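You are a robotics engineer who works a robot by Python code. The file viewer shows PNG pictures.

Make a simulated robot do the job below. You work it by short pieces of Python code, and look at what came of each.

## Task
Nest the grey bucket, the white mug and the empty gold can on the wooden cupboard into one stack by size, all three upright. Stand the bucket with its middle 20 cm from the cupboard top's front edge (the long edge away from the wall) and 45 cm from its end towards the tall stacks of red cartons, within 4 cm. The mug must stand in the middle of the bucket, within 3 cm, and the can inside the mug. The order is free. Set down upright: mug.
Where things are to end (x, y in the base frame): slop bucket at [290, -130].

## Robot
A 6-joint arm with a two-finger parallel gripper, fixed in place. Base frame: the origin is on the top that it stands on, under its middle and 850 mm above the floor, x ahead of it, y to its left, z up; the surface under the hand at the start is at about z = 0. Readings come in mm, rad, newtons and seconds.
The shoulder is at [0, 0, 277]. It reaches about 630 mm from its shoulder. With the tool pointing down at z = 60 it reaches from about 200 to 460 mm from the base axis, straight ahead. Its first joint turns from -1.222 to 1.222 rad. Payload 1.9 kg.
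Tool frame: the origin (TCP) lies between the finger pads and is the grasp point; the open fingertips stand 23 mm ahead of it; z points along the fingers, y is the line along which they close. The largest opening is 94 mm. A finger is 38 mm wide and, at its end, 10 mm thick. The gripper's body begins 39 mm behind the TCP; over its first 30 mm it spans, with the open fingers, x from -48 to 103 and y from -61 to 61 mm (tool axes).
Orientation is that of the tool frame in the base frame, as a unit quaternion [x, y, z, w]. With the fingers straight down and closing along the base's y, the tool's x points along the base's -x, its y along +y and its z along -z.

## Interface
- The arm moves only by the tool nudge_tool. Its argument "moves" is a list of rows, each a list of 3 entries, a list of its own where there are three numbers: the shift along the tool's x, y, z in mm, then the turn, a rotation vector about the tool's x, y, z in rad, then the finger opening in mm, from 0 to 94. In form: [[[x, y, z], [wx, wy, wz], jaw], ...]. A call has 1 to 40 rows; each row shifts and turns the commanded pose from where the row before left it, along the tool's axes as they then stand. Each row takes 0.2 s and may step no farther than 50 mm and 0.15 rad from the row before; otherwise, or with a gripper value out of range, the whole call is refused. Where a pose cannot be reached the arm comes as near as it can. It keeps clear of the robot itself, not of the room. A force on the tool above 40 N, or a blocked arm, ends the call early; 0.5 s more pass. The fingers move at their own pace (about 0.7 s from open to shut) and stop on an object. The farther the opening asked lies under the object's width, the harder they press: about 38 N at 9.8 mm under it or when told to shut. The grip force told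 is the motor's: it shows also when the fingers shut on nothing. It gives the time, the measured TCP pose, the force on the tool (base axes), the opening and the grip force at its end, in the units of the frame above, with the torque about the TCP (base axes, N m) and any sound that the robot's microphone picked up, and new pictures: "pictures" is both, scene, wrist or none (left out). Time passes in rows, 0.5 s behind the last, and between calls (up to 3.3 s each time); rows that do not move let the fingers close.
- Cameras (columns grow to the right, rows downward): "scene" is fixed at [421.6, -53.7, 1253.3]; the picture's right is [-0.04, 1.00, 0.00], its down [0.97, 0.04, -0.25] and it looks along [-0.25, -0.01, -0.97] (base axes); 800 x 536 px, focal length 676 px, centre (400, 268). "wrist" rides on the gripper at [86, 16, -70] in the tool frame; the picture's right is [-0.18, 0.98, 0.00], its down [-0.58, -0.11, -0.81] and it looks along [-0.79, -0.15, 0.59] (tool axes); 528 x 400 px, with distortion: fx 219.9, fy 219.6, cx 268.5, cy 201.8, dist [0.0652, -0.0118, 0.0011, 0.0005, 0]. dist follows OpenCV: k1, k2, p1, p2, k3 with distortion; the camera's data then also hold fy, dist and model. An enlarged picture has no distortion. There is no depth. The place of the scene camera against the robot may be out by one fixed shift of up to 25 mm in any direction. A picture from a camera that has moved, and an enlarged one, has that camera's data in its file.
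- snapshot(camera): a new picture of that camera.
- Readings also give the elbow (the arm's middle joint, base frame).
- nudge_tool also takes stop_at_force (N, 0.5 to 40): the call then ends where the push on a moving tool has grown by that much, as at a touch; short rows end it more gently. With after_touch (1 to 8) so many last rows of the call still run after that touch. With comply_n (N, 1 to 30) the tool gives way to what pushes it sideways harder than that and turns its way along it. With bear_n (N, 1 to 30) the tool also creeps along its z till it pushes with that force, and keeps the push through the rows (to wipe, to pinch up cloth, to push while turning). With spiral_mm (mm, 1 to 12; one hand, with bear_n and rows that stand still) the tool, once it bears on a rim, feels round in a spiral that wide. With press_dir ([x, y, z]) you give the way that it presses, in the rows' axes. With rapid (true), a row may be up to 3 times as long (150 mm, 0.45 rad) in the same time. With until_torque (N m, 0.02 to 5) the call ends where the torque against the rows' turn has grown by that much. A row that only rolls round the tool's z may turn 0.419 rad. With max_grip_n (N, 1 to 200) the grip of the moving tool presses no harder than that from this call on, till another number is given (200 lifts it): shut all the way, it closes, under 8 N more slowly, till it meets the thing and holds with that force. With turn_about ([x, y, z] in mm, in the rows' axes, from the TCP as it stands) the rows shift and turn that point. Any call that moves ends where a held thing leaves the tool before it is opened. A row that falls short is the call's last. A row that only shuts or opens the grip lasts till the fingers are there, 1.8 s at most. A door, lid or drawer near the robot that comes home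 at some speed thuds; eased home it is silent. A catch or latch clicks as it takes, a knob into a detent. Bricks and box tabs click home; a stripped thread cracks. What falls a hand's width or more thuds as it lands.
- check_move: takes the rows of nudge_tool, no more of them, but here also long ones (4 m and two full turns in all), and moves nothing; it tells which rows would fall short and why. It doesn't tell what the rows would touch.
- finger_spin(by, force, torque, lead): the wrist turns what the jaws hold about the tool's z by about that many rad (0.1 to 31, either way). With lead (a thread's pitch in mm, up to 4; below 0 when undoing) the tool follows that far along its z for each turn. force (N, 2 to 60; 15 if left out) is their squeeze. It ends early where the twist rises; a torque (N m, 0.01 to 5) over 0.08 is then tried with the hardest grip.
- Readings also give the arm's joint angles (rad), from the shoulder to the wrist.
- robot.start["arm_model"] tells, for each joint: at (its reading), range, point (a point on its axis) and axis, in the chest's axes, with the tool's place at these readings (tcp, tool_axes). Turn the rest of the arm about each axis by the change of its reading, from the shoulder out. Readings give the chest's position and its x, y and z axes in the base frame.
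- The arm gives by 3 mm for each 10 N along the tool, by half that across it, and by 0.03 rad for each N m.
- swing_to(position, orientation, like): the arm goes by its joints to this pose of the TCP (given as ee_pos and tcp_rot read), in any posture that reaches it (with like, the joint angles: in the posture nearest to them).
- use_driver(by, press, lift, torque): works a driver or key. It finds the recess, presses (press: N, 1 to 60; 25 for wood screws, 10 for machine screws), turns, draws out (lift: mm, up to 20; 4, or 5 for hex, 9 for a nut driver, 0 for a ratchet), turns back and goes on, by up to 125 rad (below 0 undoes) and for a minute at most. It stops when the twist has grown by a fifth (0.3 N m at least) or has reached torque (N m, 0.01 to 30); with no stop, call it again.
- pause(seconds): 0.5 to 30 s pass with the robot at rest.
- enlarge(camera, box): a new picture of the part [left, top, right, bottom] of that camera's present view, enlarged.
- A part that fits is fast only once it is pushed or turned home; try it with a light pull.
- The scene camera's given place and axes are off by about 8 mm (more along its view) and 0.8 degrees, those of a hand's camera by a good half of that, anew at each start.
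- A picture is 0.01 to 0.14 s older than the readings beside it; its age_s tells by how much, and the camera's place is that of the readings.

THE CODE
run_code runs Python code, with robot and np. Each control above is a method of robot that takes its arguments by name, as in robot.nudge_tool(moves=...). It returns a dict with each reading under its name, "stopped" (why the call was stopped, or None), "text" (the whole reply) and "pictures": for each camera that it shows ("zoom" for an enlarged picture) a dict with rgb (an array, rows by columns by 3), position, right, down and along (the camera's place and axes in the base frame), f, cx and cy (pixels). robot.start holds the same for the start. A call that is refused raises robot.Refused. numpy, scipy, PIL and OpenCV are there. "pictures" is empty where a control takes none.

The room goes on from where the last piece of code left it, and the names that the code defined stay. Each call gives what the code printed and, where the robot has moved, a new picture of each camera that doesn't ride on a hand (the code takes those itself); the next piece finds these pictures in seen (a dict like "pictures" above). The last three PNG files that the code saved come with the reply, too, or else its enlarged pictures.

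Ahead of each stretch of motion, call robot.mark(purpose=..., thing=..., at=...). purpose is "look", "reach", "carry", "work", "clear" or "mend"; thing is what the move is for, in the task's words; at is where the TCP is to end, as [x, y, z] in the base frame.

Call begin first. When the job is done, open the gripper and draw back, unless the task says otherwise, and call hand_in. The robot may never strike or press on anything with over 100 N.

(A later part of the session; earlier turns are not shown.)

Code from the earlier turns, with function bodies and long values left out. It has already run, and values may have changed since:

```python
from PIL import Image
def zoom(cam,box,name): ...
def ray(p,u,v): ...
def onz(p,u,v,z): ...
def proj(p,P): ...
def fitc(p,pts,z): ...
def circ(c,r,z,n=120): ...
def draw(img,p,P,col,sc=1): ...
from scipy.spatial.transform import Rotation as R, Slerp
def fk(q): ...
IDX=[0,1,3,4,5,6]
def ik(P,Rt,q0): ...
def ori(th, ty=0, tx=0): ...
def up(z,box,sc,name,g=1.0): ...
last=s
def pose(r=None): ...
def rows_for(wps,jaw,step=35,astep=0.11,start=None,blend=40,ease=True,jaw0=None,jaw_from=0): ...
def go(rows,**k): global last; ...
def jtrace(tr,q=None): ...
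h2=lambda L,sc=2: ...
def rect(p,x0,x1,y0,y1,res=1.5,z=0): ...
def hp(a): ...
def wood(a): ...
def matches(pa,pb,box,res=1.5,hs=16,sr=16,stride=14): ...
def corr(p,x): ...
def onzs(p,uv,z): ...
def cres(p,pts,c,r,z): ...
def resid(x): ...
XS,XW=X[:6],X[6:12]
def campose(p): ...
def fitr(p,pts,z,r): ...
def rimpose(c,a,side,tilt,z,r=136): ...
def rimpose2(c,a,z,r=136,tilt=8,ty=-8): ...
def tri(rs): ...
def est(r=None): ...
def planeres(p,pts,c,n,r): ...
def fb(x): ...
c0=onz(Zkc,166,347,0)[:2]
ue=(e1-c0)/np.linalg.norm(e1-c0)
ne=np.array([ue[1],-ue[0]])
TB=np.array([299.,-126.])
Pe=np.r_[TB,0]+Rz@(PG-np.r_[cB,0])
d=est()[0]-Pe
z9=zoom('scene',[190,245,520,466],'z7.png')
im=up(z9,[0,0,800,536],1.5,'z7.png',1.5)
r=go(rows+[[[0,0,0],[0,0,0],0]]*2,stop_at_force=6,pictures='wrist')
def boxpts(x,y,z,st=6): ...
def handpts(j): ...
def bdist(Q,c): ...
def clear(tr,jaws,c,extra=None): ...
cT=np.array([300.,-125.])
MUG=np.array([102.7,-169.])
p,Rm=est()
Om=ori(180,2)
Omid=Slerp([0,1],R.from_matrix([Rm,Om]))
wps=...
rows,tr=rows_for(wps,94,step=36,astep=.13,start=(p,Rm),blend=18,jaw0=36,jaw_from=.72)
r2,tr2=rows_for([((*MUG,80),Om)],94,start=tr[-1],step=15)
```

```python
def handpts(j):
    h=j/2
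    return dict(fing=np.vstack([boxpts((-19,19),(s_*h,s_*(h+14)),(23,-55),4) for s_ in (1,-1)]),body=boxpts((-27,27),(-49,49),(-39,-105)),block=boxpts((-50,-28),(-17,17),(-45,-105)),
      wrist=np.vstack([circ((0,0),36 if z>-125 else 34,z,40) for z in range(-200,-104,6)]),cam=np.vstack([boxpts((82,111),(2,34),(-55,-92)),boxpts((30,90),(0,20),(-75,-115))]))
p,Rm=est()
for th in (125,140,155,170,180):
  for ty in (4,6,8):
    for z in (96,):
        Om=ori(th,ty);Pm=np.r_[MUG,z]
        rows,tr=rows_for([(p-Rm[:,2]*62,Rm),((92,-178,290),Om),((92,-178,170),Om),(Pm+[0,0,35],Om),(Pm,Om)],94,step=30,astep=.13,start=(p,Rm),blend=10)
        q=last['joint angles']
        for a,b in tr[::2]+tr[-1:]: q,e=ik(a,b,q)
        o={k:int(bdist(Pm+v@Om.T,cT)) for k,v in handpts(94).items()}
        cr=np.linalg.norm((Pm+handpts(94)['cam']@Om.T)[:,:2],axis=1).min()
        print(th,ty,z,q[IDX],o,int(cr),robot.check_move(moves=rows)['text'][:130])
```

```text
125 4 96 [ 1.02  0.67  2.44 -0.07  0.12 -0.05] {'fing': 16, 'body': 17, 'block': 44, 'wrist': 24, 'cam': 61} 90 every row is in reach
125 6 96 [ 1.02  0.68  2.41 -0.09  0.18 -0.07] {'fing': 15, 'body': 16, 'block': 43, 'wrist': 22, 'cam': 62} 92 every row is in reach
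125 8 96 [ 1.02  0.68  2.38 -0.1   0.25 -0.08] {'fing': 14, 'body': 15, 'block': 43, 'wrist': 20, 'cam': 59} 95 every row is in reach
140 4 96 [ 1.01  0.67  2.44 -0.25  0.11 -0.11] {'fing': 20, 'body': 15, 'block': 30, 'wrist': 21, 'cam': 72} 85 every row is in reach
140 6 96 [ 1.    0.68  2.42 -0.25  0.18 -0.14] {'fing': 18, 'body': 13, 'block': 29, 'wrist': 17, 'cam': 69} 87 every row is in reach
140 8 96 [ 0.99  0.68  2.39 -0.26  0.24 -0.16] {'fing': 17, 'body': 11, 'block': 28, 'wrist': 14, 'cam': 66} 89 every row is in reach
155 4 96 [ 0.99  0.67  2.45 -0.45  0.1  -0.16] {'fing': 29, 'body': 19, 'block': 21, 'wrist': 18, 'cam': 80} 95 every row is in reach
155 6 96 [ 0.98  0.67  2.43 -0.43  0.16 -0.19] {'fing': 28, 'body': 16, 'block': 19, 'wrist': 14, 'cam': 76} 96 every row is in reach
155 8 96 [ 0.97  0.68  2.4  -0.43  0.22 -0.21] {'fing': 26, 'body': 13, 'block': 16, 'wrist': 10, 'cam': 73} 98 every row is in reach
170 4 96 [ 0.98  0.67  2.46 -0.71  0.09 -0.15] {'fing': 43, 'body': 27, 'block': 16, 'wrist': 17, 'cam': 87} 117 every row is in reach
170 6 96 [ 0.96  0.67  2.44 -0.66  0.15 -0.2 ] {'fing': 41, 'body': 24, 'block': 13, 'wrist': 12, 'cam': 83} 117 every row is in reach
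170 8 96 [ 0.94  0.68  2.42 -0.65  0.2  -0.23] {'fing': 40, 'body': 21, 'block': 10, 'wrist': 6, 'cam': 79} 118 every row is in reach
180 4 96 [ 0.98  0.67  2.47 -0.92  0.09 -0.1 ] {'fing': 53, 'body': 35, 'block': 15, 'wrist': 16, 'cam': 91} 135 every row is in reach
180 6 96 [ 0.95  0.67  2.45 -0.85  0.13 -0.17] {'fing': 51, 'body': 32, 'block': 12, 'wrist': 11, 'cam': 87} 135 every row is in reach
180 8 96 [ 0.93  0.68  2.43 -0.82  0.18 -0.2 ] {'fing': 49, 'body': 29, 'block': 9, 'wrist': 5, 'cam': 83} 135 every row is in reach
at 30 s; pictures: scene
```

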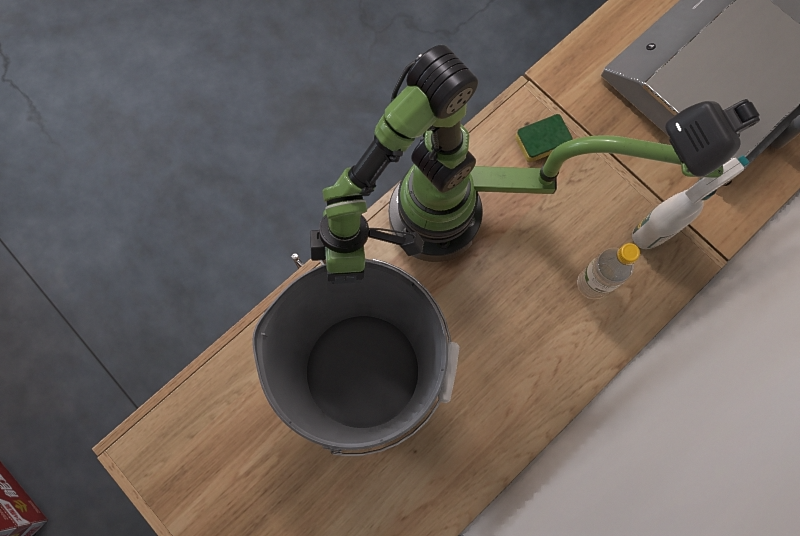

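```python
p,Rm=est();Om=ori(157,4.5)
Omid=Slerp([0,1],R.from_matrix([Rm,Om]))
wps=[(p-Rm[:,2]*62,Rm),((100,-173,305),Omid(.65).as_matrix()),((87,-179,255),Om),((87,-179,165),Om),((101,-170,130),Om)]
rows,tr=rows_for(wps,94,step=32,astep=.13,start=(p,Rm),blend=16,jaw0=36,jaw_from=.76)
r2,tr2=rows_for([((*MUG,96),Om)],94,start=tr[-1],step=15)
rel=[[[0,0,0],[0,0,0],36]]
print(len(rows),robot.check_move(moves=rel+rows+r2)['text'],[k[2] for k in rows])
clear(tr+tr2,[k[2] for k in rows+r2],cT)
```

```text
17 every row is in reach [36.0, 36.0, 36.0, 36.0, 36.0, 36.0, 36.0, 36.0, 36.0, 36.0, 36.0, 36.0, 94.0, 94.0, 94.0, 94.0, 94.0]
[ 167. -148.  256.] [ 0.85 -0.03  2.36  0.15  0.68  0.15] 0.0 {'fing': 12, 'body': 25, 'block': 37, 'wrist': 95, 'cam': 41, 'fore': 117, 'upper': 131}
[ 161. -147.  276.] [ 0.88 -0.1   2.31  0.07  0.81  0.15] 0.0 {'fing': 12, 'body': 46, 'block': 59, 'wrist': 117, 'cam': 62, 'fore': 138, 'upper': 131}
[ 152. -145.  302.] [ 0.91 -0.18  2.24 -0.02  1.    0.09] 0.0 {'fing': 19, 'body': 74, 'block': 86, 'wrist': 145, 'cam': 90, 'fore': 166, 'upper': 131}
[ 142. -149.  306.] [ 0.96 -0.17  2.2  -0.06  1.09 -0.08] 0.0 {'fing': 20, 'body': 81, 'block': 91, 'wrist': 152, 'cam': 98, 'fore': 173, 'upper': 131}
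[ 133. -155.  306.] [ 1.01 -0.14  2.17 -0.1   1.16 -0.25] 0.0 {'fing': 21, 'body': 83, 'block': 92, 'wrist': 154, 'cam': 104, 'fore': 175, 'upper': 131}
[ 124. -160.  306.] [ 1.05 -0.12  2.14 -0.15  1.22 -0.41] 0.0 {'fing': 23, 'body': 85, 'block': 93, 'wrist': 156, 'cam': 113, 'fore': 178, 'upper': 131}
[ 114. -165.  305.] [ 1.08 -0.1   2.12 -0.2   1.27 -0.55] 0.0 {'fing': 25, 'body': 85, 'block': 93, 'wrist': 156, 'cam': 122, 'fore': 180, 'upper': 131}
[ 105. -170.  305.] [ 1.1  -0.08  2.09 -0.26  1.32 -0.69] 0.0 {'fing': 30, 'body': 84, 'block': 92, 'wrist': 156, 'cam': 133, 'fore': 181, 'upper': 131}
[  98. -174.  297.] [ 1.11 -0.05  2.1  -0.3   1.3  -0.8 ] 0.0 {'fing': 32, 'body': 75, 'block': 84, 'wrist': 148, 'cam': 132, 'fore': 175, 'upper': 131}
[  94. -176.  281.] [ 1.1  -0.01  2.15 -0.32  1.23 -0.86] 0.0 {'fing': 36, 'body': 58, 'block': 66, 'wrist': 130, 'cam': 123, 'fore': 158, 'upper': 131}
[  89. -178.  264.] [ 1.08  0.03  2.19 -0.34  1.14 -0.91] 0.0 {'fing': 42, 'body': 44, 'block': 49, 'wrist': 113, 'cam': 115, 'fore': 142, 'upper': 131}
[  87. -179.  240.] [ 1.08  0.09  2.26 -0.33  1.   -0.9 ] 0.0 {'fing': 44, 'body': 30, 'block': 32, 'wrist': 90, 'cam': 103, 'fore': 119, 'upper': 131}
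[  87. -179.  208.] [ 1.08  0.19  2.34 -0.28  0.79 -0.82] 0.0 {'fing': 27, 'body': 26, 'block': 27, 'wrist': 63, 'cam': 91, 'fore': 92, 'upper': 130}
[  87. -179.  177.] [ 1.08  0.3   2.39 -0.25  0.59 -0.73] 0.0 {'fing': 36, 'body': 24, 'block': 25, 'wrist': 42, 'cam': 87, 'fore': 66, 'upper': 128}
[  93. -175.  151.] [ 1.05  0.41  2.43 -0.24  0.42 -0.63] 0.0 {'fing': 34, 'body': 17, 'block': 18, 'wrist': 30, 'cam': 80, 'fore': 44, 'upper': 124}
[  99. -171.  136.] [ 1.01  0.48  2.44 -0.24  0.33 -0.54] 0.0 {'fing': 30, 'body': 18, 'block': 19, 'wrist': 23, 'cam': 73, 'fore': 29, 'upper': 120}
[ 101. -170.  130.] [ 1.    0.51  2.44 -0.25  0.3  -0.5 ] 0.0 {'fing': 28, 'body': 17, 'block': 17, 'wrist': 21, 'cam': 71, 'fore': 24, 'upper': 118}
[ 101. -170.  126.] [ 1.    0.52  2.45 -0.26  0.28 -0.48] 0.0 {'fing': 28, 'body': 17, 'block': 17, 'wrist': 21, 'cam': 72, 'fore': 22, 'upper': 117}
[ 102. -170.  117.] [ 0.99  0.57  2.45 -0.28  0.23 -0.42] 0.0 {'fing': 29, 'body': 17, 'block': 18, 'wrist': 20, 'cam': 73, 'fore': 18, 'upper': 114}
[ 102. -169.  106.] [ 0.99  0.62  2.45 -0.35  0.16 -0.32] 0.0 {'fing': 30, 'body': 18, 'block': 19, 'wrist': 18, 'cam': 77, 'fore': 14, 'upper': 111}
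[ 103. -169.   99.] [ 0.99  0.66  2.45 -0.43  0.13 -0.22] 0.0 {'fing': 30, 'body': 19, 'block': 19, 'wrist': 17, 'cam': 80, 'fore': 13, 'upper': 108}
[ 103. -169.   96.] [ 0.99  0.67  2.45 -0.47  0.12 -0.17] 0.0 {'fing': 30, 'body': 19, 'block': 19, 'wrist': 17, 'cam': 80, 'fore': 13, 'upper': 107}
at 30 s; pictures: scene
```

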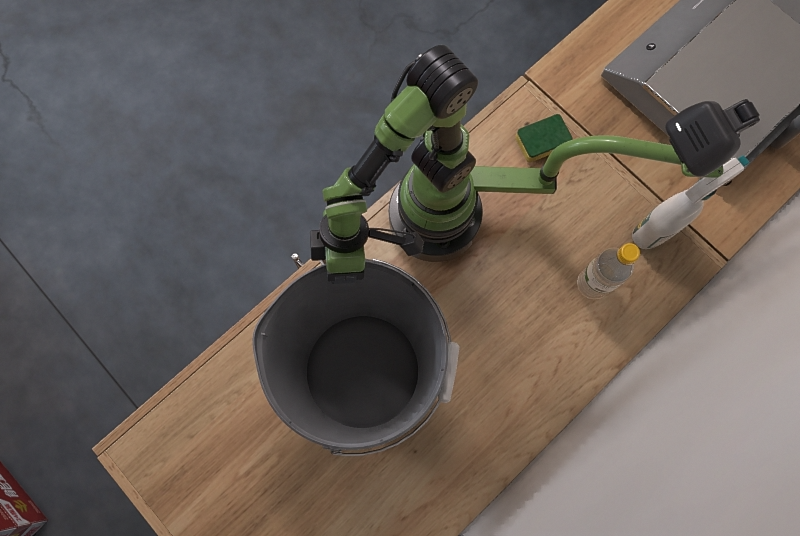

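```python
robot.mark(purpose='clear',thing='grey bucket',at=(p-Rm[:,2]*62).round().tolist())
r=go(rel,pictures='wrist')
p,Rm=est()
wps[0]=(p-Rm[:,2]*62,Rm)
rows,tr=rows_for(wps,94,step=32,astep=.13,start=(p,Rm),blend=16,jaw0=36,jaw_from=.76)
robot.mark(purpose='reach',thing='white mug',at=[103,-169,96])
r=go(rows,pictures='both')
W10=r['pictures']['wrist'];print(est()[0])
Z10=zoom('wrist',[130,20,420,240],'z.png');im=up(Z10,[0,0,528,400],2,'z.png',1.3)
draw(im,corr(Z10,XW),circ(MUG,40,93),(255,0,0),2);Image.fromarray(im).save('z.png')
z9=zoom('scene',[170,190,560,466],'z7.png')
im=up(z9,[0,0,800,536],1.5,'z7.png',1.5)
draw(im,corr(z9,XS),circ(cT,139.3,263),(0,255,0),1.5);draw(im,corr(z9,XS),circ(cT,101.3,5),(0,255,0),1.5)
Image.fromarray(im).save('z7.png')
```

```text
time: 32.6
ee_pos: [169.0, -150.2, 246.9]
tcp_rot: [0.648, 0.747, 0.068, 0.134]
wrist_force: [0.1, -1.0, 0.2]
mean force: [0.13, 0.08, -0.34]
ft_torque: [0.02, -0.01, 0.0]
opening: 36.2
grasp_force: 0.1
joint angles: [0.855, 0.0, 0.0, 2.374, 0.175, 0.632, 0.143]
 stopped: None
time: 36.6
ee_pos: [104.5, -168.9, 128.9]
tcp_rot: [0.201, 0.979, 0.009, -0.037]
wrist_force: [-0.7, 0.3, 0.7]
ft_torque: [0.01, -0.01, 0.04]
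opening: 93.8
grasp_force: 0.0
joint angles: [0.983, 0.511, 0.0, 2.442, -0.23, 0.297, -0.503]
 stopped: None
[ 104.45 -168.87  128.64]
at 37 s; pictures: scene, z.png, z7.png
```

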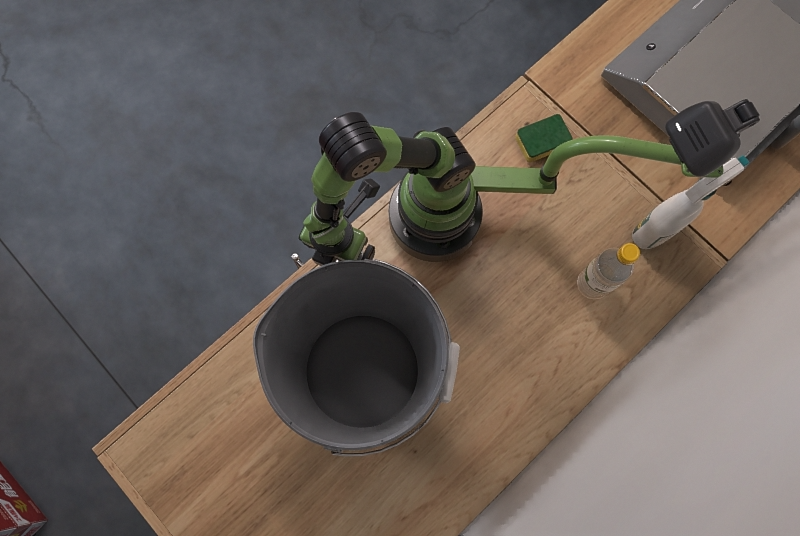

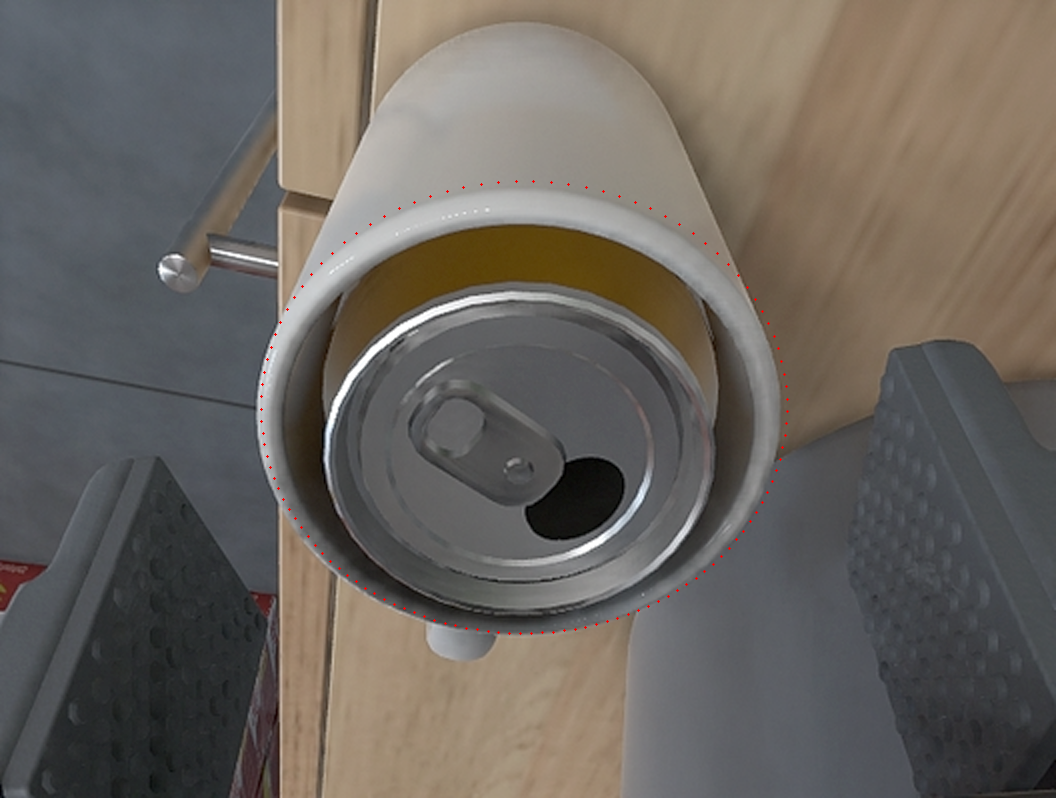

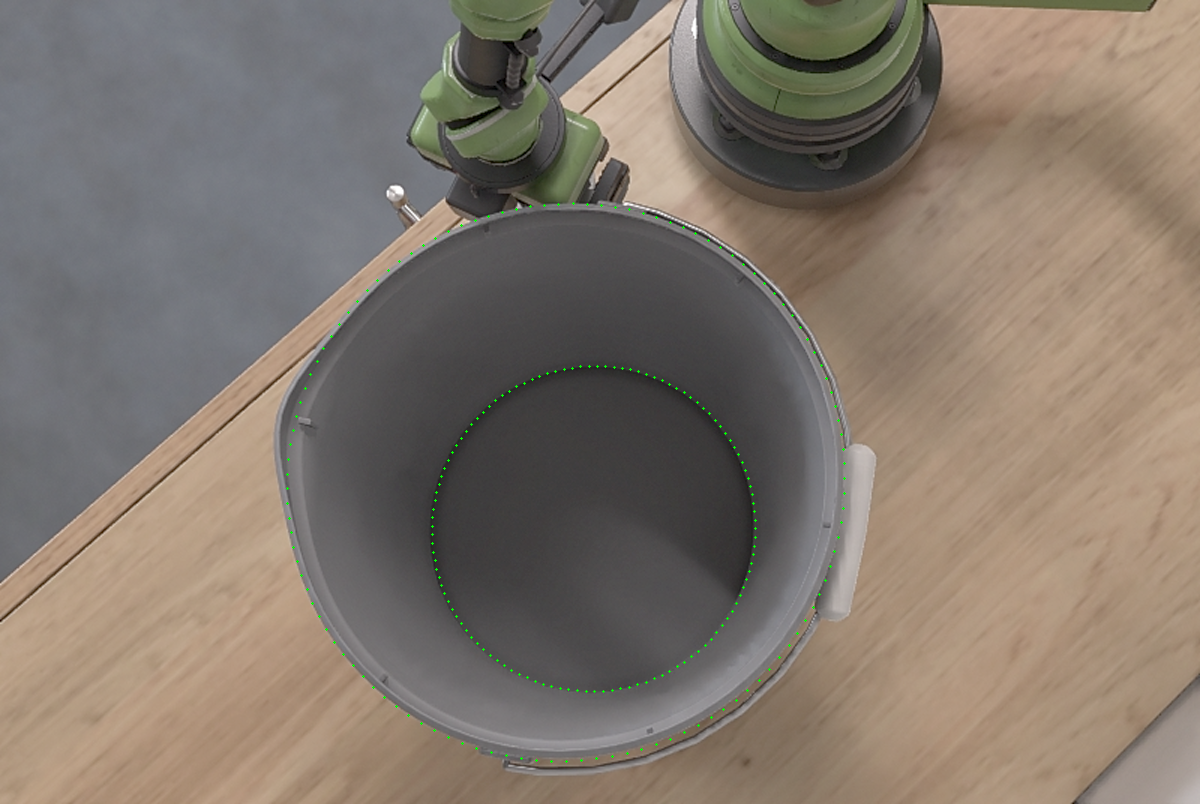

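```python
p,Rm=est()
rows,tr=rows_for([((103.2,-169.8,95),Rm)],94,step=13,start=(p,Rm))
r=go(rows+[[[0,0,0],[0,0,0],0]],pictures='wrist')
W11=r['pictures']['wrist'];PM,RM=est();print(PM)
Z11=zoom('wrist',[100,40,450,305],'z.png');im=up(Z11,[0,0,528,400],2,'z.png',1.3)
draw(im,corr(Z11,XW),circ(MUG,40,93),(255,0,0),2);Image.fromarray(im).save('z.png')
cT=np.array([299.5,-125.])
hd=np.array([np.cos(np.radians(-39)),np.sin(np.radians(-39))])
mugp=np.vstack([circ(MUG,40,z,40) for z in range(0,95,8)]+[circ(MUG+hd*68,8,z,10) for z in range(15,85,8)])
mugt=(mugp-PM)@RM
Rz=R.from_euler('z',10,degrees=True).as_matrix();RE=Rz@RM
cd=RE@np.array([98,17,0.]);cd=cd[:2]/np.linalg.norm(cd[:2])
E=cT-cd*9;E2=cT-cd*18
wps=[(PM+[-1,-1,22],RM),((88,-178,155),RM),((88,-178,340),RM),((105,-175,392),RM),((*E2,392),RE),((*E2,190),RE),((*(cT-cd*13),135),RE)]
rows,tr=rows_for(wps,0,step=32,start=(PM,RM),blend=24)
r2,tr2=rows_for([((*E,99),RE)],0,start=tr[-1],step=15)
print(len(rows),robot.check_move(moves=rows+r2)['text'])
clear(tr+tr2,[80]*99,cT,mugt)
```

```text
time: 39.1
ee_pos: [101.8, -169.5, 96.8]
tcp_rot: [0.2, 0.979, 0.009, -0.038]
wrist_force: [-0.5, 0.7, -0.6]
ft_torque: [-0.01, 0.01, -0.02]
opening: 78.4
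grasp_force: 38.2
joint angles: [0.997, 0.67, 0.0, 2.443, -0.44, 0.119, -0.213]
 stopped: None
[ 101.38 -169.91   95.67]
27 every row is in reach
[ 101. -170.  104.] [ 1.    0.63  2.45 -0.35  0.16 -0.33] 0.0 {'fing': 33, 'body': 19, 'block': 20, 'wrist': 19, 'cam': 78, 'mug': 46, 'fore': 16, 'upper': 110}
[  97. -173.  125.] [ 1.02  0.53  2.44 -0.26  0.27 -0.5 ] 0.0 {'fing': 35, 'body': 21, 'block': 22, 'wrist': 25, 'cam': 76, 'mug': 48, 'fore': 26, 'upper': 117}
[  90. -177.  155.] [ 1.06  0.39  2.42 -0.24  0.45 -0.66] 0.0 {'fing': 39, 'body': 19, 'block': 20, 'wrist': 33, 'cam': 82, 'mug': 53, 'fore': 49, 'upper': 124}
[  88. -178.  186.] [ 1.07  0.27  2.38 -0.25  0.65 -0.76] 0.0 {'fing': 33, 'body': 23, 'block': 24, 'wrist': 46, 'cam': 87, 'mug': 51, 'fore': 73, 'upper': 128}
[  88. -178.  218.] [ 1.07  0.16  2.32 -0.29  0.85 -0.84] 0.0 {'fing': 30, 'body': 25, 'block': 26, 'wrist': 70, 'cam': 92, 'mug': 48, 'fore': 99, 'upper': 130}
[  88. -178.  249.] [ 1.07  0.07  2.23 -0.34  1.06 -0.92] 0.0 {'fing': 32, 'body': 34, 'block': 37, 'wrist': 98, 'cam': 107, 'mug': 39, 'fore': 127, 'upper': 130}
[  88. -178.  281.] [ 1.07  0.    2.13 -0.4   1.26 -0.99] 0.0 {'fing': 34, 'body': 58, 'block': 62, 'wrist': 128, 'cam': 128, 'mug': 35, 'fore': 156, 'upper': 130}
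[  88. -178.  312.] [ 1.07 -0.04  2.02 -0.47  1.46 -1.07] 0.0 {'fing': 42, 'body': 88, 'block': 92, 'wrist': 158, 'cam': 152, 'mug': 35, 'fore': 186, 'upper': 130}
[  91. -178.  344.] [ 1.06 -0.06  1.88 -0.55  1.66 -1.15] 0.0 {'fing': 63, 'body': 117, 'block': 121, 'wrist': 188, 'cam': 177, 'mug': 33, 'fore': 215, 'upper': 130}
[  99. -176.  373.] [ 1.02 -0.06  1.73 -0.64  1.86 -1.21] 0.0 {'fing': 87, 'body': 145, 'block': 149, 'wrist': 216, 'cam': 200, 'mug': 28, 'fore': 242, 'upper': 130}
[ 118. -172.  390.] [ 0.94 -0.03  1.61 -0.69  1.99 -1.2 ] 0.0 {'fing': 100, 'body': 161, 'block': 165, 'wrist': 231, 'cam': 210, 'mug': 30, 'fore': 255, 'upper': 130}
[ 148. -166.  392.] [ 0.82  0.03  1.54 -0.7   2.01 -1.12] 0.0 {'fing': 102, 'body': 162, 'block': 166, 'wrist': 232, 'cam': 201, 'mug': 30, 'fore': 254, 'upper': 130}
[ 179. -160.  392.] [ 0.71  0.1   1.45 -0.71  2.04 -1.05] 0.0 {'fing': 101, 'body': 162, 'block': 170, 'wrist': 234, 'cam': 192, 'mug': 30, 'fore': 253, 'upper': 130}
[ 210. -154.  392.] [ 0.62  0.18  1.35 -0.73  2.08 -1.01] 0.0 {'fing': 102, 'body': 164, 'block': 176, 'wrist': 236, 'cam': 188, 'mug': 30, 'fore': 251, 'upper': 128}
[ 241. -147.  392.] [ 0.54  0.28  1.21 -0.76  2.14 -0.99] 0.0 {'fing': 106, 'body': 168, 'block': 185, 'wrist': 241, 'cam': 187, 'mug': 45, 'fore': 245, 'upper': 125}
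[ 272. -141.  392.] [ 0.47  0.4   1.03 -0.82  2.25 -1.01] 0.0 {'fing': 114, 'body': 174, 'block': 187, 'wrist': 247, 'cam': 189, 'mug': 71, 'fore': 234, 'upper': 119}
[ 301. -135.  391.] [ 0.42  0.53  0.81 -0.92  2.4  -1.09] 0.0 {'fing': 121, 'body': 175, 'block': 181, 'wrist': 246, 'cam': 190, 'mug': 68, 'fore': 222, 'upper': 108}
[ 316. -132.  374.] [ 0.39  0.57  0.82 -0.86  2.31 -1.01] 0.0 {'fing': 108, 'body': 158, 'block': 161, 'wrist': 227, 'cam': 176, 'mug': 49, 'fore': 214, 'upper': 105}
[ 316. -132.  343.] [ 0.39  0.54  1.04 -0.68  2.02 -0.83] 0.0 {'fing': 86, 'body': 131, 'block': 133, 'wrist': 198, 'cam': 146, 'mug': 38, 'fore': 207, 'upper': 108}
[ 316. -132.  311.] [ 0.39  0.53  1.2  -0.57  1.79 -0.72] 0.0 {'fing': 71, 'body': 104, 'block': 106, 'wrist': 169, 'cam': 116, 'mug': 34, 'fore': 198, 'upper': 108}
[ 316. -132.  280.] [ 0.39  0.55  1.33 -0.49  1.6  -0.64] 0.0 {'fing': 64, 'body': 82, 'block': 82, 'wrist': 141, 'cam': 88, 'mug': 30, 'fore': 170, 'upper': 107}
[ 316. -132.  248.] [ 0.39  0.58  1.43 -0.42  1.43 -0.57] 0.0 {'fing': 60, 'body': 66, 'block': 65, 'wrist': 115, 'cam': 62, 'mug': 26, 'fore': 144, 'upper': 104}
[ 316. -132.  217.] [ 0.39  0.63  1.51 -0.37  1.28 -0.51] 0.0 {'fing': 56, 'body': 60, 'block': 57, 'wrist': 93, 'cam': 43, 'mug': 22, 'fore': 119, 'upper': 99}
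[ 315. -132.  185.] [ 0.39  0.69  1.57 -0.32  1.13 -0.46] 0.0 {'fing': 53, 'body': 57, 'block': 54, 'wrist': 77, 'cam': 35, 'mug': 19, 'fore': 97, 'upper': 93}
[ 313. -131.  158.] [ 0.39  0.74  1.61 -0.28  1.01 -0.42] 0.0 {'fing': 51, 'body': 55, 'block': 53, 'wrist': 73, 'cam': 30, 'mug': 18, 'fore': 84, 'upper': 87}
[ 312. -130.  141.] [ 0.39  0.78  1.64 -0.26  0.94 -0.4 ] 0.0 {'fing': 50, 'body': 54, 'block': 52, 'wrist': 72, 'cam': 27, 'mug': 18, 'fore': 78, 'upper': 82}
[ 311. -130.  135.] [ 0.39  0.8   1.64 -0.25  0.91 -0.39] 0.0 {'fing': 50, 'body': 54, 'block': 52, 'wrist': 72, 'cam': 25, 'mug': 17, 'fore': 76, 'upper': 81}
[ 311. -130.  131.] [ 0.39  0.8   1.65 -0.25  0.89 -0.39] 0.0 {'fing': 50, 'body': 54, 'block': 52, 'wrist': 72, 'cam': 24, 'mug': 17, 'fore': 75, 'upper': 79}
[ 310. -129.  122.] [ 0.39  0.83  1.66 -0.24  0.85 -0.37] 0.0 {'fing': 49, 'body': 53, 'block': 52, 'wrist': 71, 'cam': 22, 'mug': 17, 'fore': 74, 'upper': 76}
[ 309. -129.  109.] [ 0.39  0.86  1.67 -0.23  0.81 -0.36] 0.0 {'fing': 48, 'body': 53, 'block': 52, 'wrist': 71, 'cam': 20, 'mug': 17, 'fore': 72, 'upper': 72}
[ 308. -129.  102.] [ 0.39  0.88  1.67 -0.22  0.78 -0.35] 0.0 {'fing': 48, 'body': 53, 'block': 52, 'wrist': 71, 'cam': 18, 'mug': 17, 'fore': 72, 'upper': 69}
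[ 308. -129.   99.] [ 0.39  0.89  1.67 -0.22  0.77 -0.35] 0.0 {'fing': 48, 'body': 53, 'block': 52, 'wrist': 71, 'cam': 17, 'mug': 17, 'fore': 72, 'upper': 68}
at 39 s; pictures: scene, z.png
```

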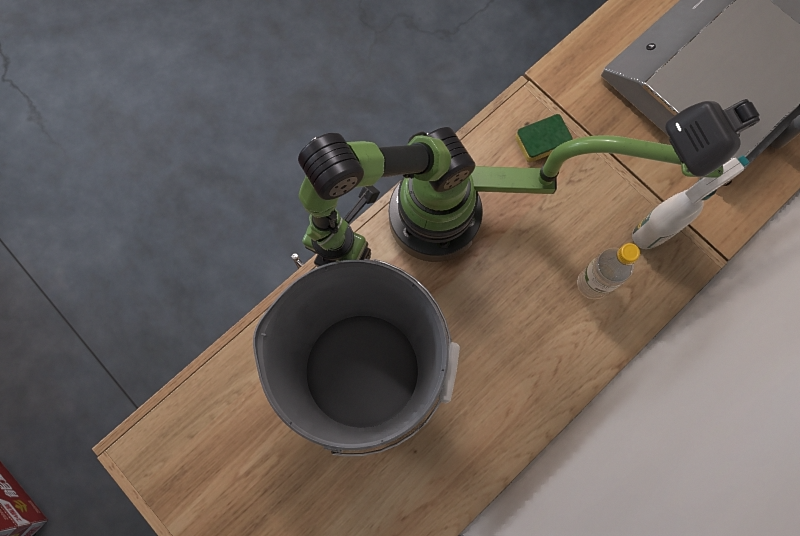

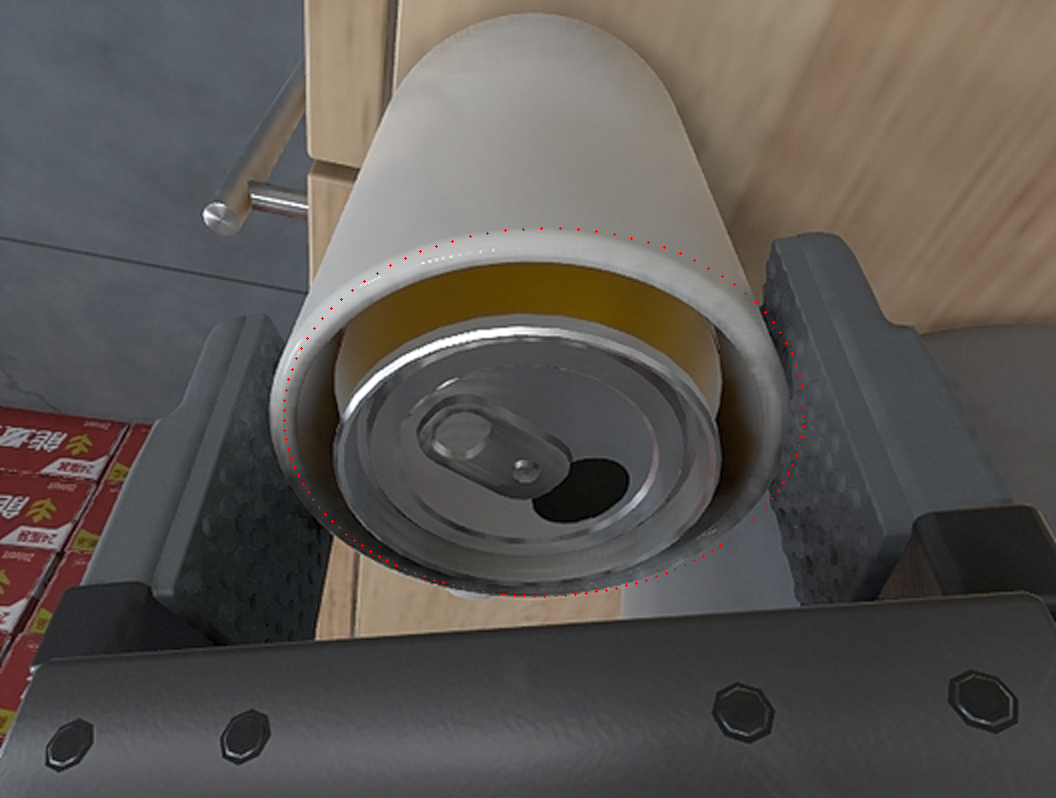

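```python
wps=[(PM+[-1,-1,22],RM),((88,-178,155),RM),((88,-178,340),RM),((105,-175,391),RM),((280,-135,388),RE),((*(cT-cd*13),320),RE),((*(cT-cd*13),180),RE),((*(cT-cd*10),122),RE)]
rows,tr=rows_for(wps,0,step=30,start=(PM,RM),blend=24)
c=robot.check_move(moves=rows);print(len(rows),c['text'])
mn=min(min(bdist(a+v@b.T,cT) for v in list(handpts(80).values())+[mugt]) for a,b in tr);print(mn)
if 'every row' in c['text'] and mn>15:
    robot.mark(purpose='carry',thing='white mug',at=[round(E[0]),round(E[1]),100])
    r=go(rows,pictures='both')
    W12=r['pictures']['wrist'];print(est()[0])
    im=up(W12,[0,0,528,400],2,'w.png',1.6)
    draw(im,corr(W12,XW),circ(cT,101.3,5),(0,255,0),2);Image.fromarray(im).save('w.png')
    Z12=zoom('wrist',[100,40,450,305],'z.png');im=up(Z12,[0,0,528,400],2,'z.png',1.3)
    z9=zoom('scene',[190,245,520,466],'z7.png')
    im=up(z9,[0,0,800,536],1.5,'z7.png',1.5)
    draw(im,corr(z9,XS),circ(cT,139.3,263),(0,255,0),1.5);draw(im,corr(z9,XS),circ(cT,101.3,5),(0,255,0),1.5)
    Image.fromarray(im).save('z7.png')
```

```text
28 every row is in reach
18.82714154888874
time: 45.3
ee_pos: [309.0, -128.6, 119.7]
tcp_rot: [0.115, 0.993, 0.004, -0.038]
wrist_force: [0.3, 0.3, -2.6]
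ft_torque: [-0.01, 0.04, -0.02]
opening: 78.4
grasp_force: 38.6
joint angles: [0.386, 0.829, 0.0, 1.669, -0.239, 0.838, -0.36]
 stopped: None
[ 309.05 -128.26  119.08]
at 45 s; pictures: scene, w.png, z.png, z7.png
```

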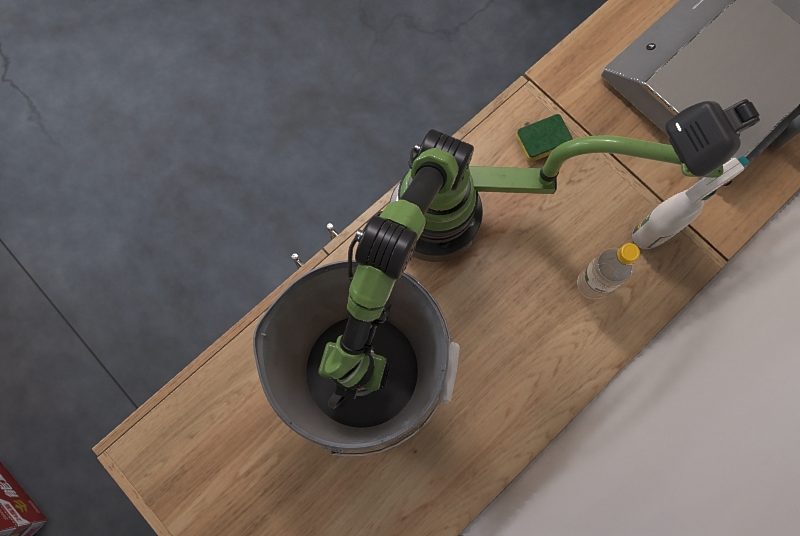

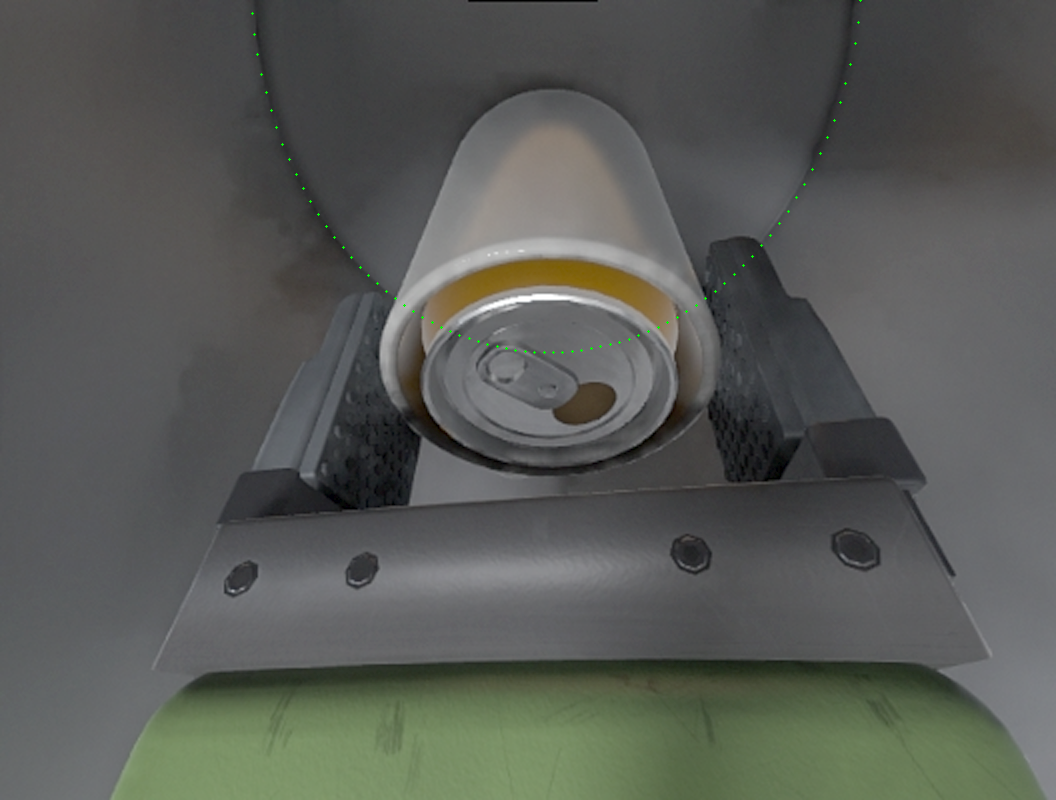

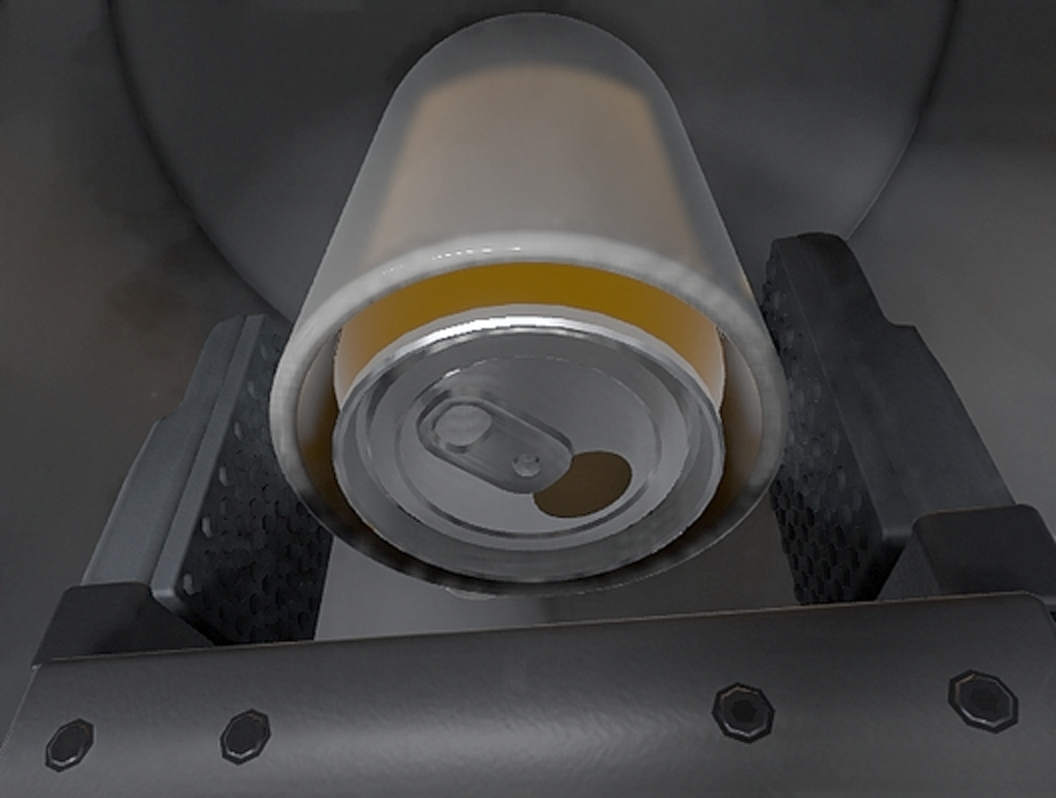

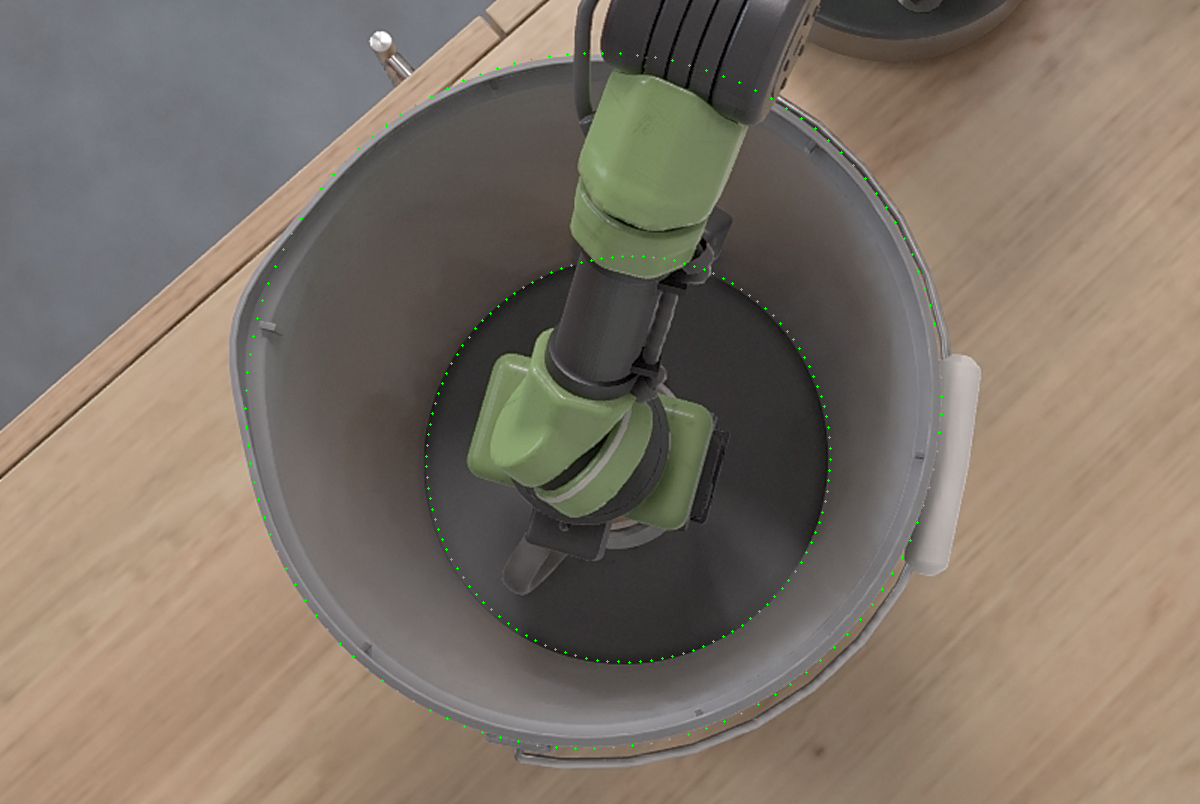

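```python
p,Rm=est()
E=cT-cd*6
rows,tr=rows_for([((*E,109),Rm),((*E,95),Rm)],0,step=3,start=(p,Rm),blend=3,ease=False)
robot.mark(purpose='carry',thing='white mug',at=[round(E[0]),round(E[1]),100])
r=go(rows,stop_at_force=3,pictures='wrist');print(est()[0],r['text'][-300:])
Z13=zoom('wrist',[100,40,450,305],'z.png');im=up(Z13,[0,0,528,400],2,'z.png',1.3)
```

```text
time: 47.9
ee_pos: [305.2, -128.2, 99.0]
tcp_rot: [0.115, 0.993, 0.004, -0.038]
wrist_force: [0.0, -0.6, -2.4]
ft_torque: [-0.04, 0.01, 0.03]
opening: 78.4
grasp_force: 37.6
joint angles: [0.389, 0.878, 0.0, 1.691, -0.218, 0.754, -0.337]
 stopped: stopped in row 9: the force on the tool changed by as much as was asked; the commanded pose now lies on the row's line, as far along as the tool got
[ 305.15 -127.92   99.17] allow a turn about the tool's z of: [3.316, -2.618]
chest position: [-1.1, -0.3, 277.6]
chest axes: [[1.0, 0.0, 0.0], [0.0, 1.0, 0.0], [0.0, 0.0, 1.0]]
stopped in row 9: the force on the tool changed by as much as was asked; the commanded pose now lies on the row's line, as far along as the tool got
at 48 s; pictures: scene, z.png
```

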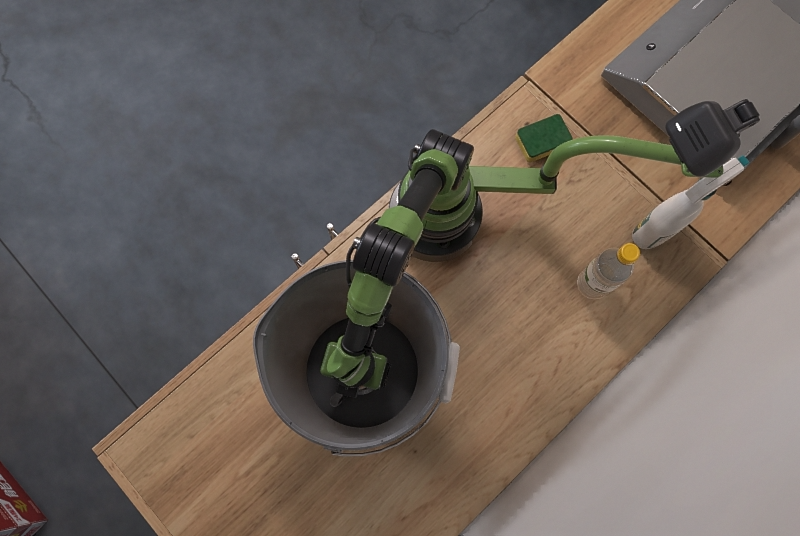

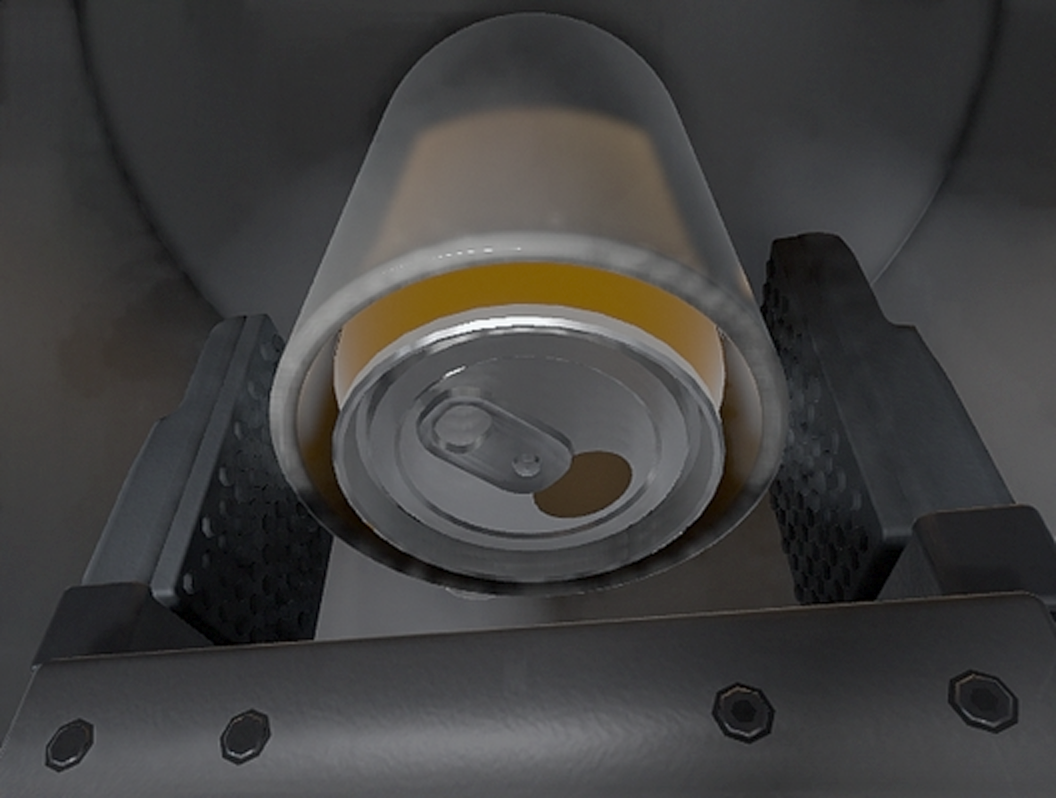

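```python
robot.mark(purpose='clear',thing='white mug',at=[315,20,335])
r=go([[[0,0,0],[0,0,0],94]],pictures='wrist')
Z14=zoom('wrist',[100,40,450,305],'z.png');im=up(Z14,[0,0,528,400],2,'z.png',1.3)
p,Rm=est()
rows,tr=rows_for([(p+[0,0,50],Rm),((310,-128,330),Rm),((315,20,335),Rm)],94,step=34,start=(p,Rm),blend=30)
c=robot.check_move(moves=rows)
mn=min(min(bdist(a+v@b.T,cT) for v in handpts(94).values()) for a,b in tr);print(c['text'],mn)
if 'every row' in c['text'] and mn>10:
    r=go(rows,pictures='both')
    z9=zoom('scene',[190,245,520,466],'z7.png')
    im=up(z9,[0,0,800,536],1.5,'z7.png',1.6)
    draw(im,corr(z9,XS),circ(cT,139.3,263),(0,255,0),1.5);draw(im,corr(z9,XS),circ(cT,101.3,5),(0,255,0),1.5);draw(im,corr(z9,XS),circ(cT,40,97,50),(255,0,0),1.5)
    Image.fromarray(im).save('z7.png')
```

```text
time: 48.4
ee_pos: [305.3, -128.2, 99.2]
tcp_rot: [0.115, 0.993, 0.004, -0.038]
wrist_force: [-0.4, 0.6, 0.0]
mean force: [0.14, -0.1, -0.76]
ft_torque: [-0.01, 0.0, 0.02]
opening: 93.7
grasp_force: 0.0
joint angles: [0.389, 0.878, 0.0, 1.691, -0.218, 0.754, -0.337]
 stopped: None
every row is in reach 16.11366847436704
time: 51.8
ee_pos: [315.5, 21.4, 334.8]
tcp_rot: [0.116, 0.993, 0.004, -0.038]
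wrist_force: [-0.7, 1.2, -0.7]
ft_torque: [0.01, 0.0, 0.05]
opening: 93.7
grasp_force: 0.0
joint angles: [-0.054, 0.407, 0.0, 1.299, -0.555, 1.829, -0.291]
 stopped: None
at 52 s; pictures: scene, z.png, z7.png
```

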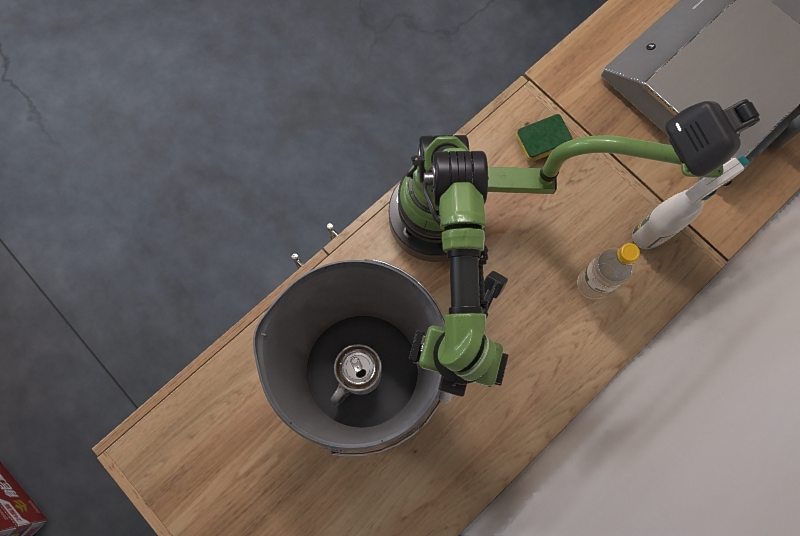

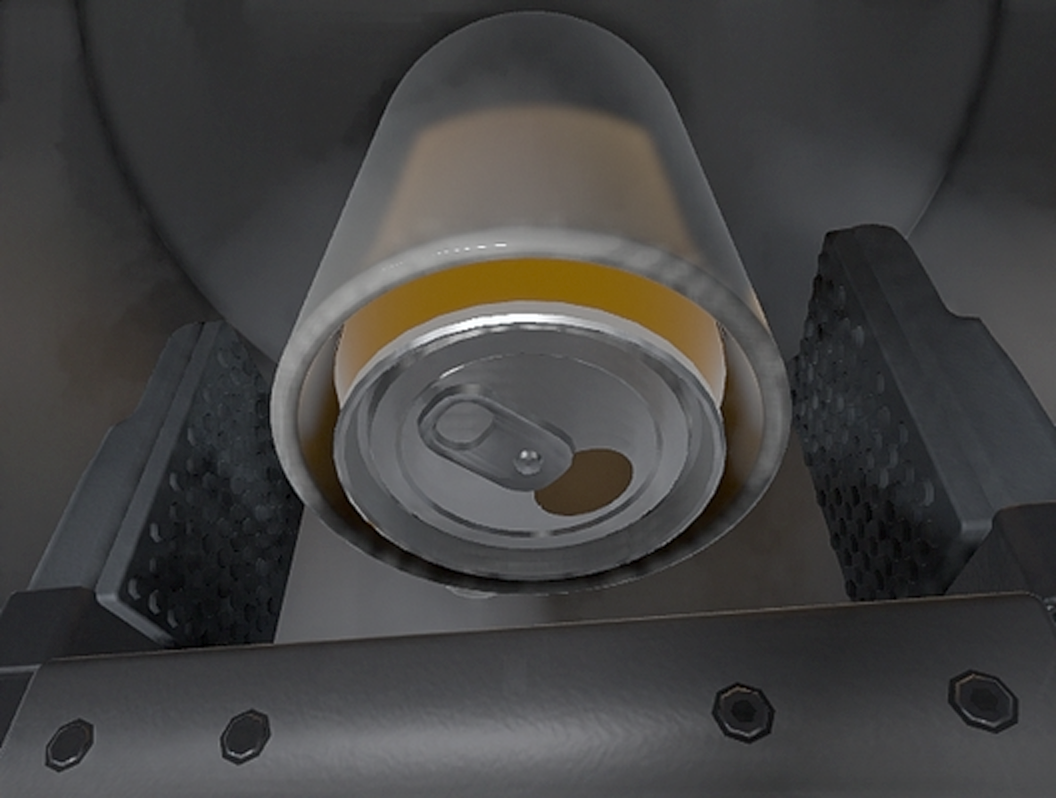

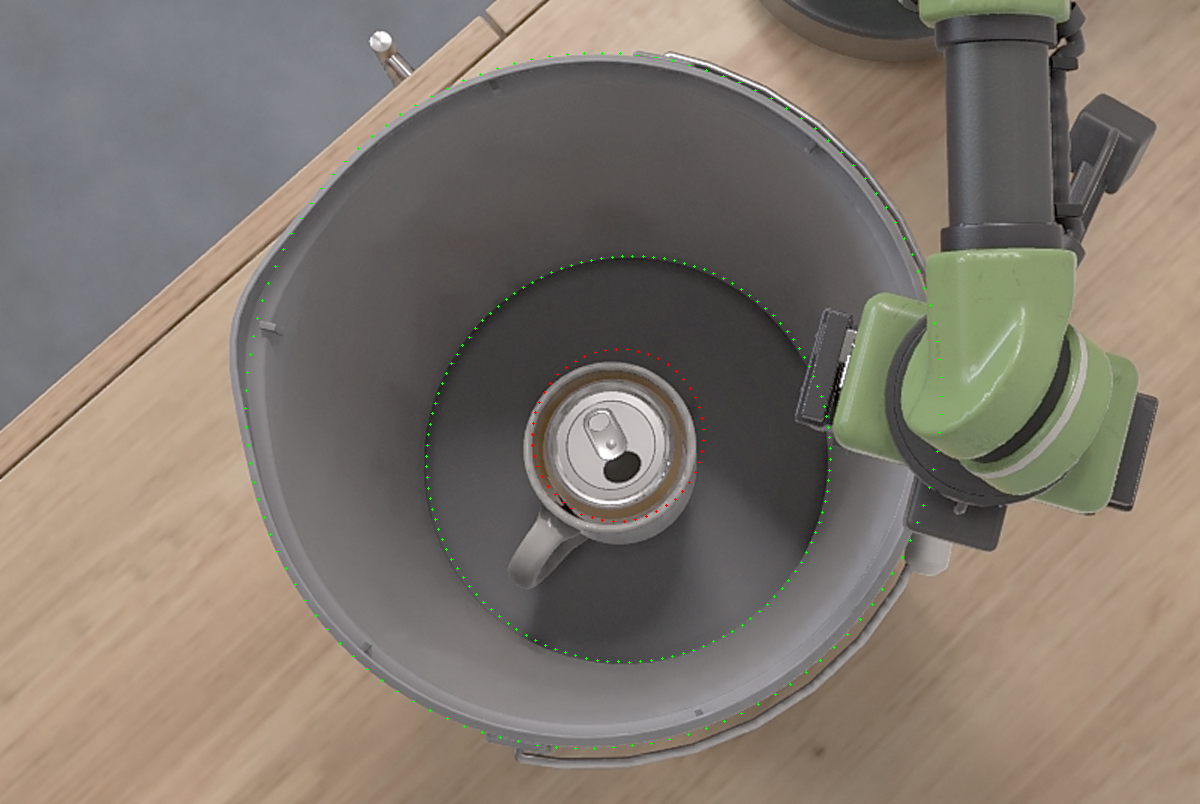

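```python
p,Rm=est()
rows,tr=rows_for([((315,100,360),Rm)],94,step=30,start=(p,Rm))
c=robot.check_move(moves=rows);print(c['text'])
if 'every row' in c['text']:
    robot.mark(purpose='clear',thing='grey bucket',at=[315,100,360])
    r=go(rows)
z9=zoom('scene',[190,245,520,466],'z7.png');_=up(z9,[0,0,800,536],1.5,'z7.png',1.5);zc=corr(z9,XS)
b=fitc(zc,h2([(426,460),(630,257),(829,460),(626,662)],1.5),4)[0]
m=fitc(zc,h2([(524,448),(611,362),(697,448),(611,534)],1.5),96)[0]
print('bucket',b,'off goal',np.linalg.norm(b[:2]-[290,-130]),'from front',(b[:2]-c0)@ne,'from end',(b[:2]-c0)@ue,'mug off',np.linalg.norm(m[:2]-b[:2]))
```

```text
every row is in reach
time: 53.6
ee_pos: [316.8, 99.2, 360.9]
tcp_rot: [0.116, 0.993, 0.004, -0.038]
wrist_force: [0.3, -1.1, 0.3]
ft_torque: [-0.02, -0.04, 0.03]
opening: 93.7
grasp_force: 0.0
joint angles: [-0.286, 0.485, 0.0, 1.04, -0.665, 2.073, -0.182]
 stopped: None
bucket [ 299.8 -125.3  101.2] off goal 10.868762579061162 from front 206.41859184450902 from end 448.8686870752306 mug off 6.397655820689336
at 54 s; pictures: scene, z7.png
```

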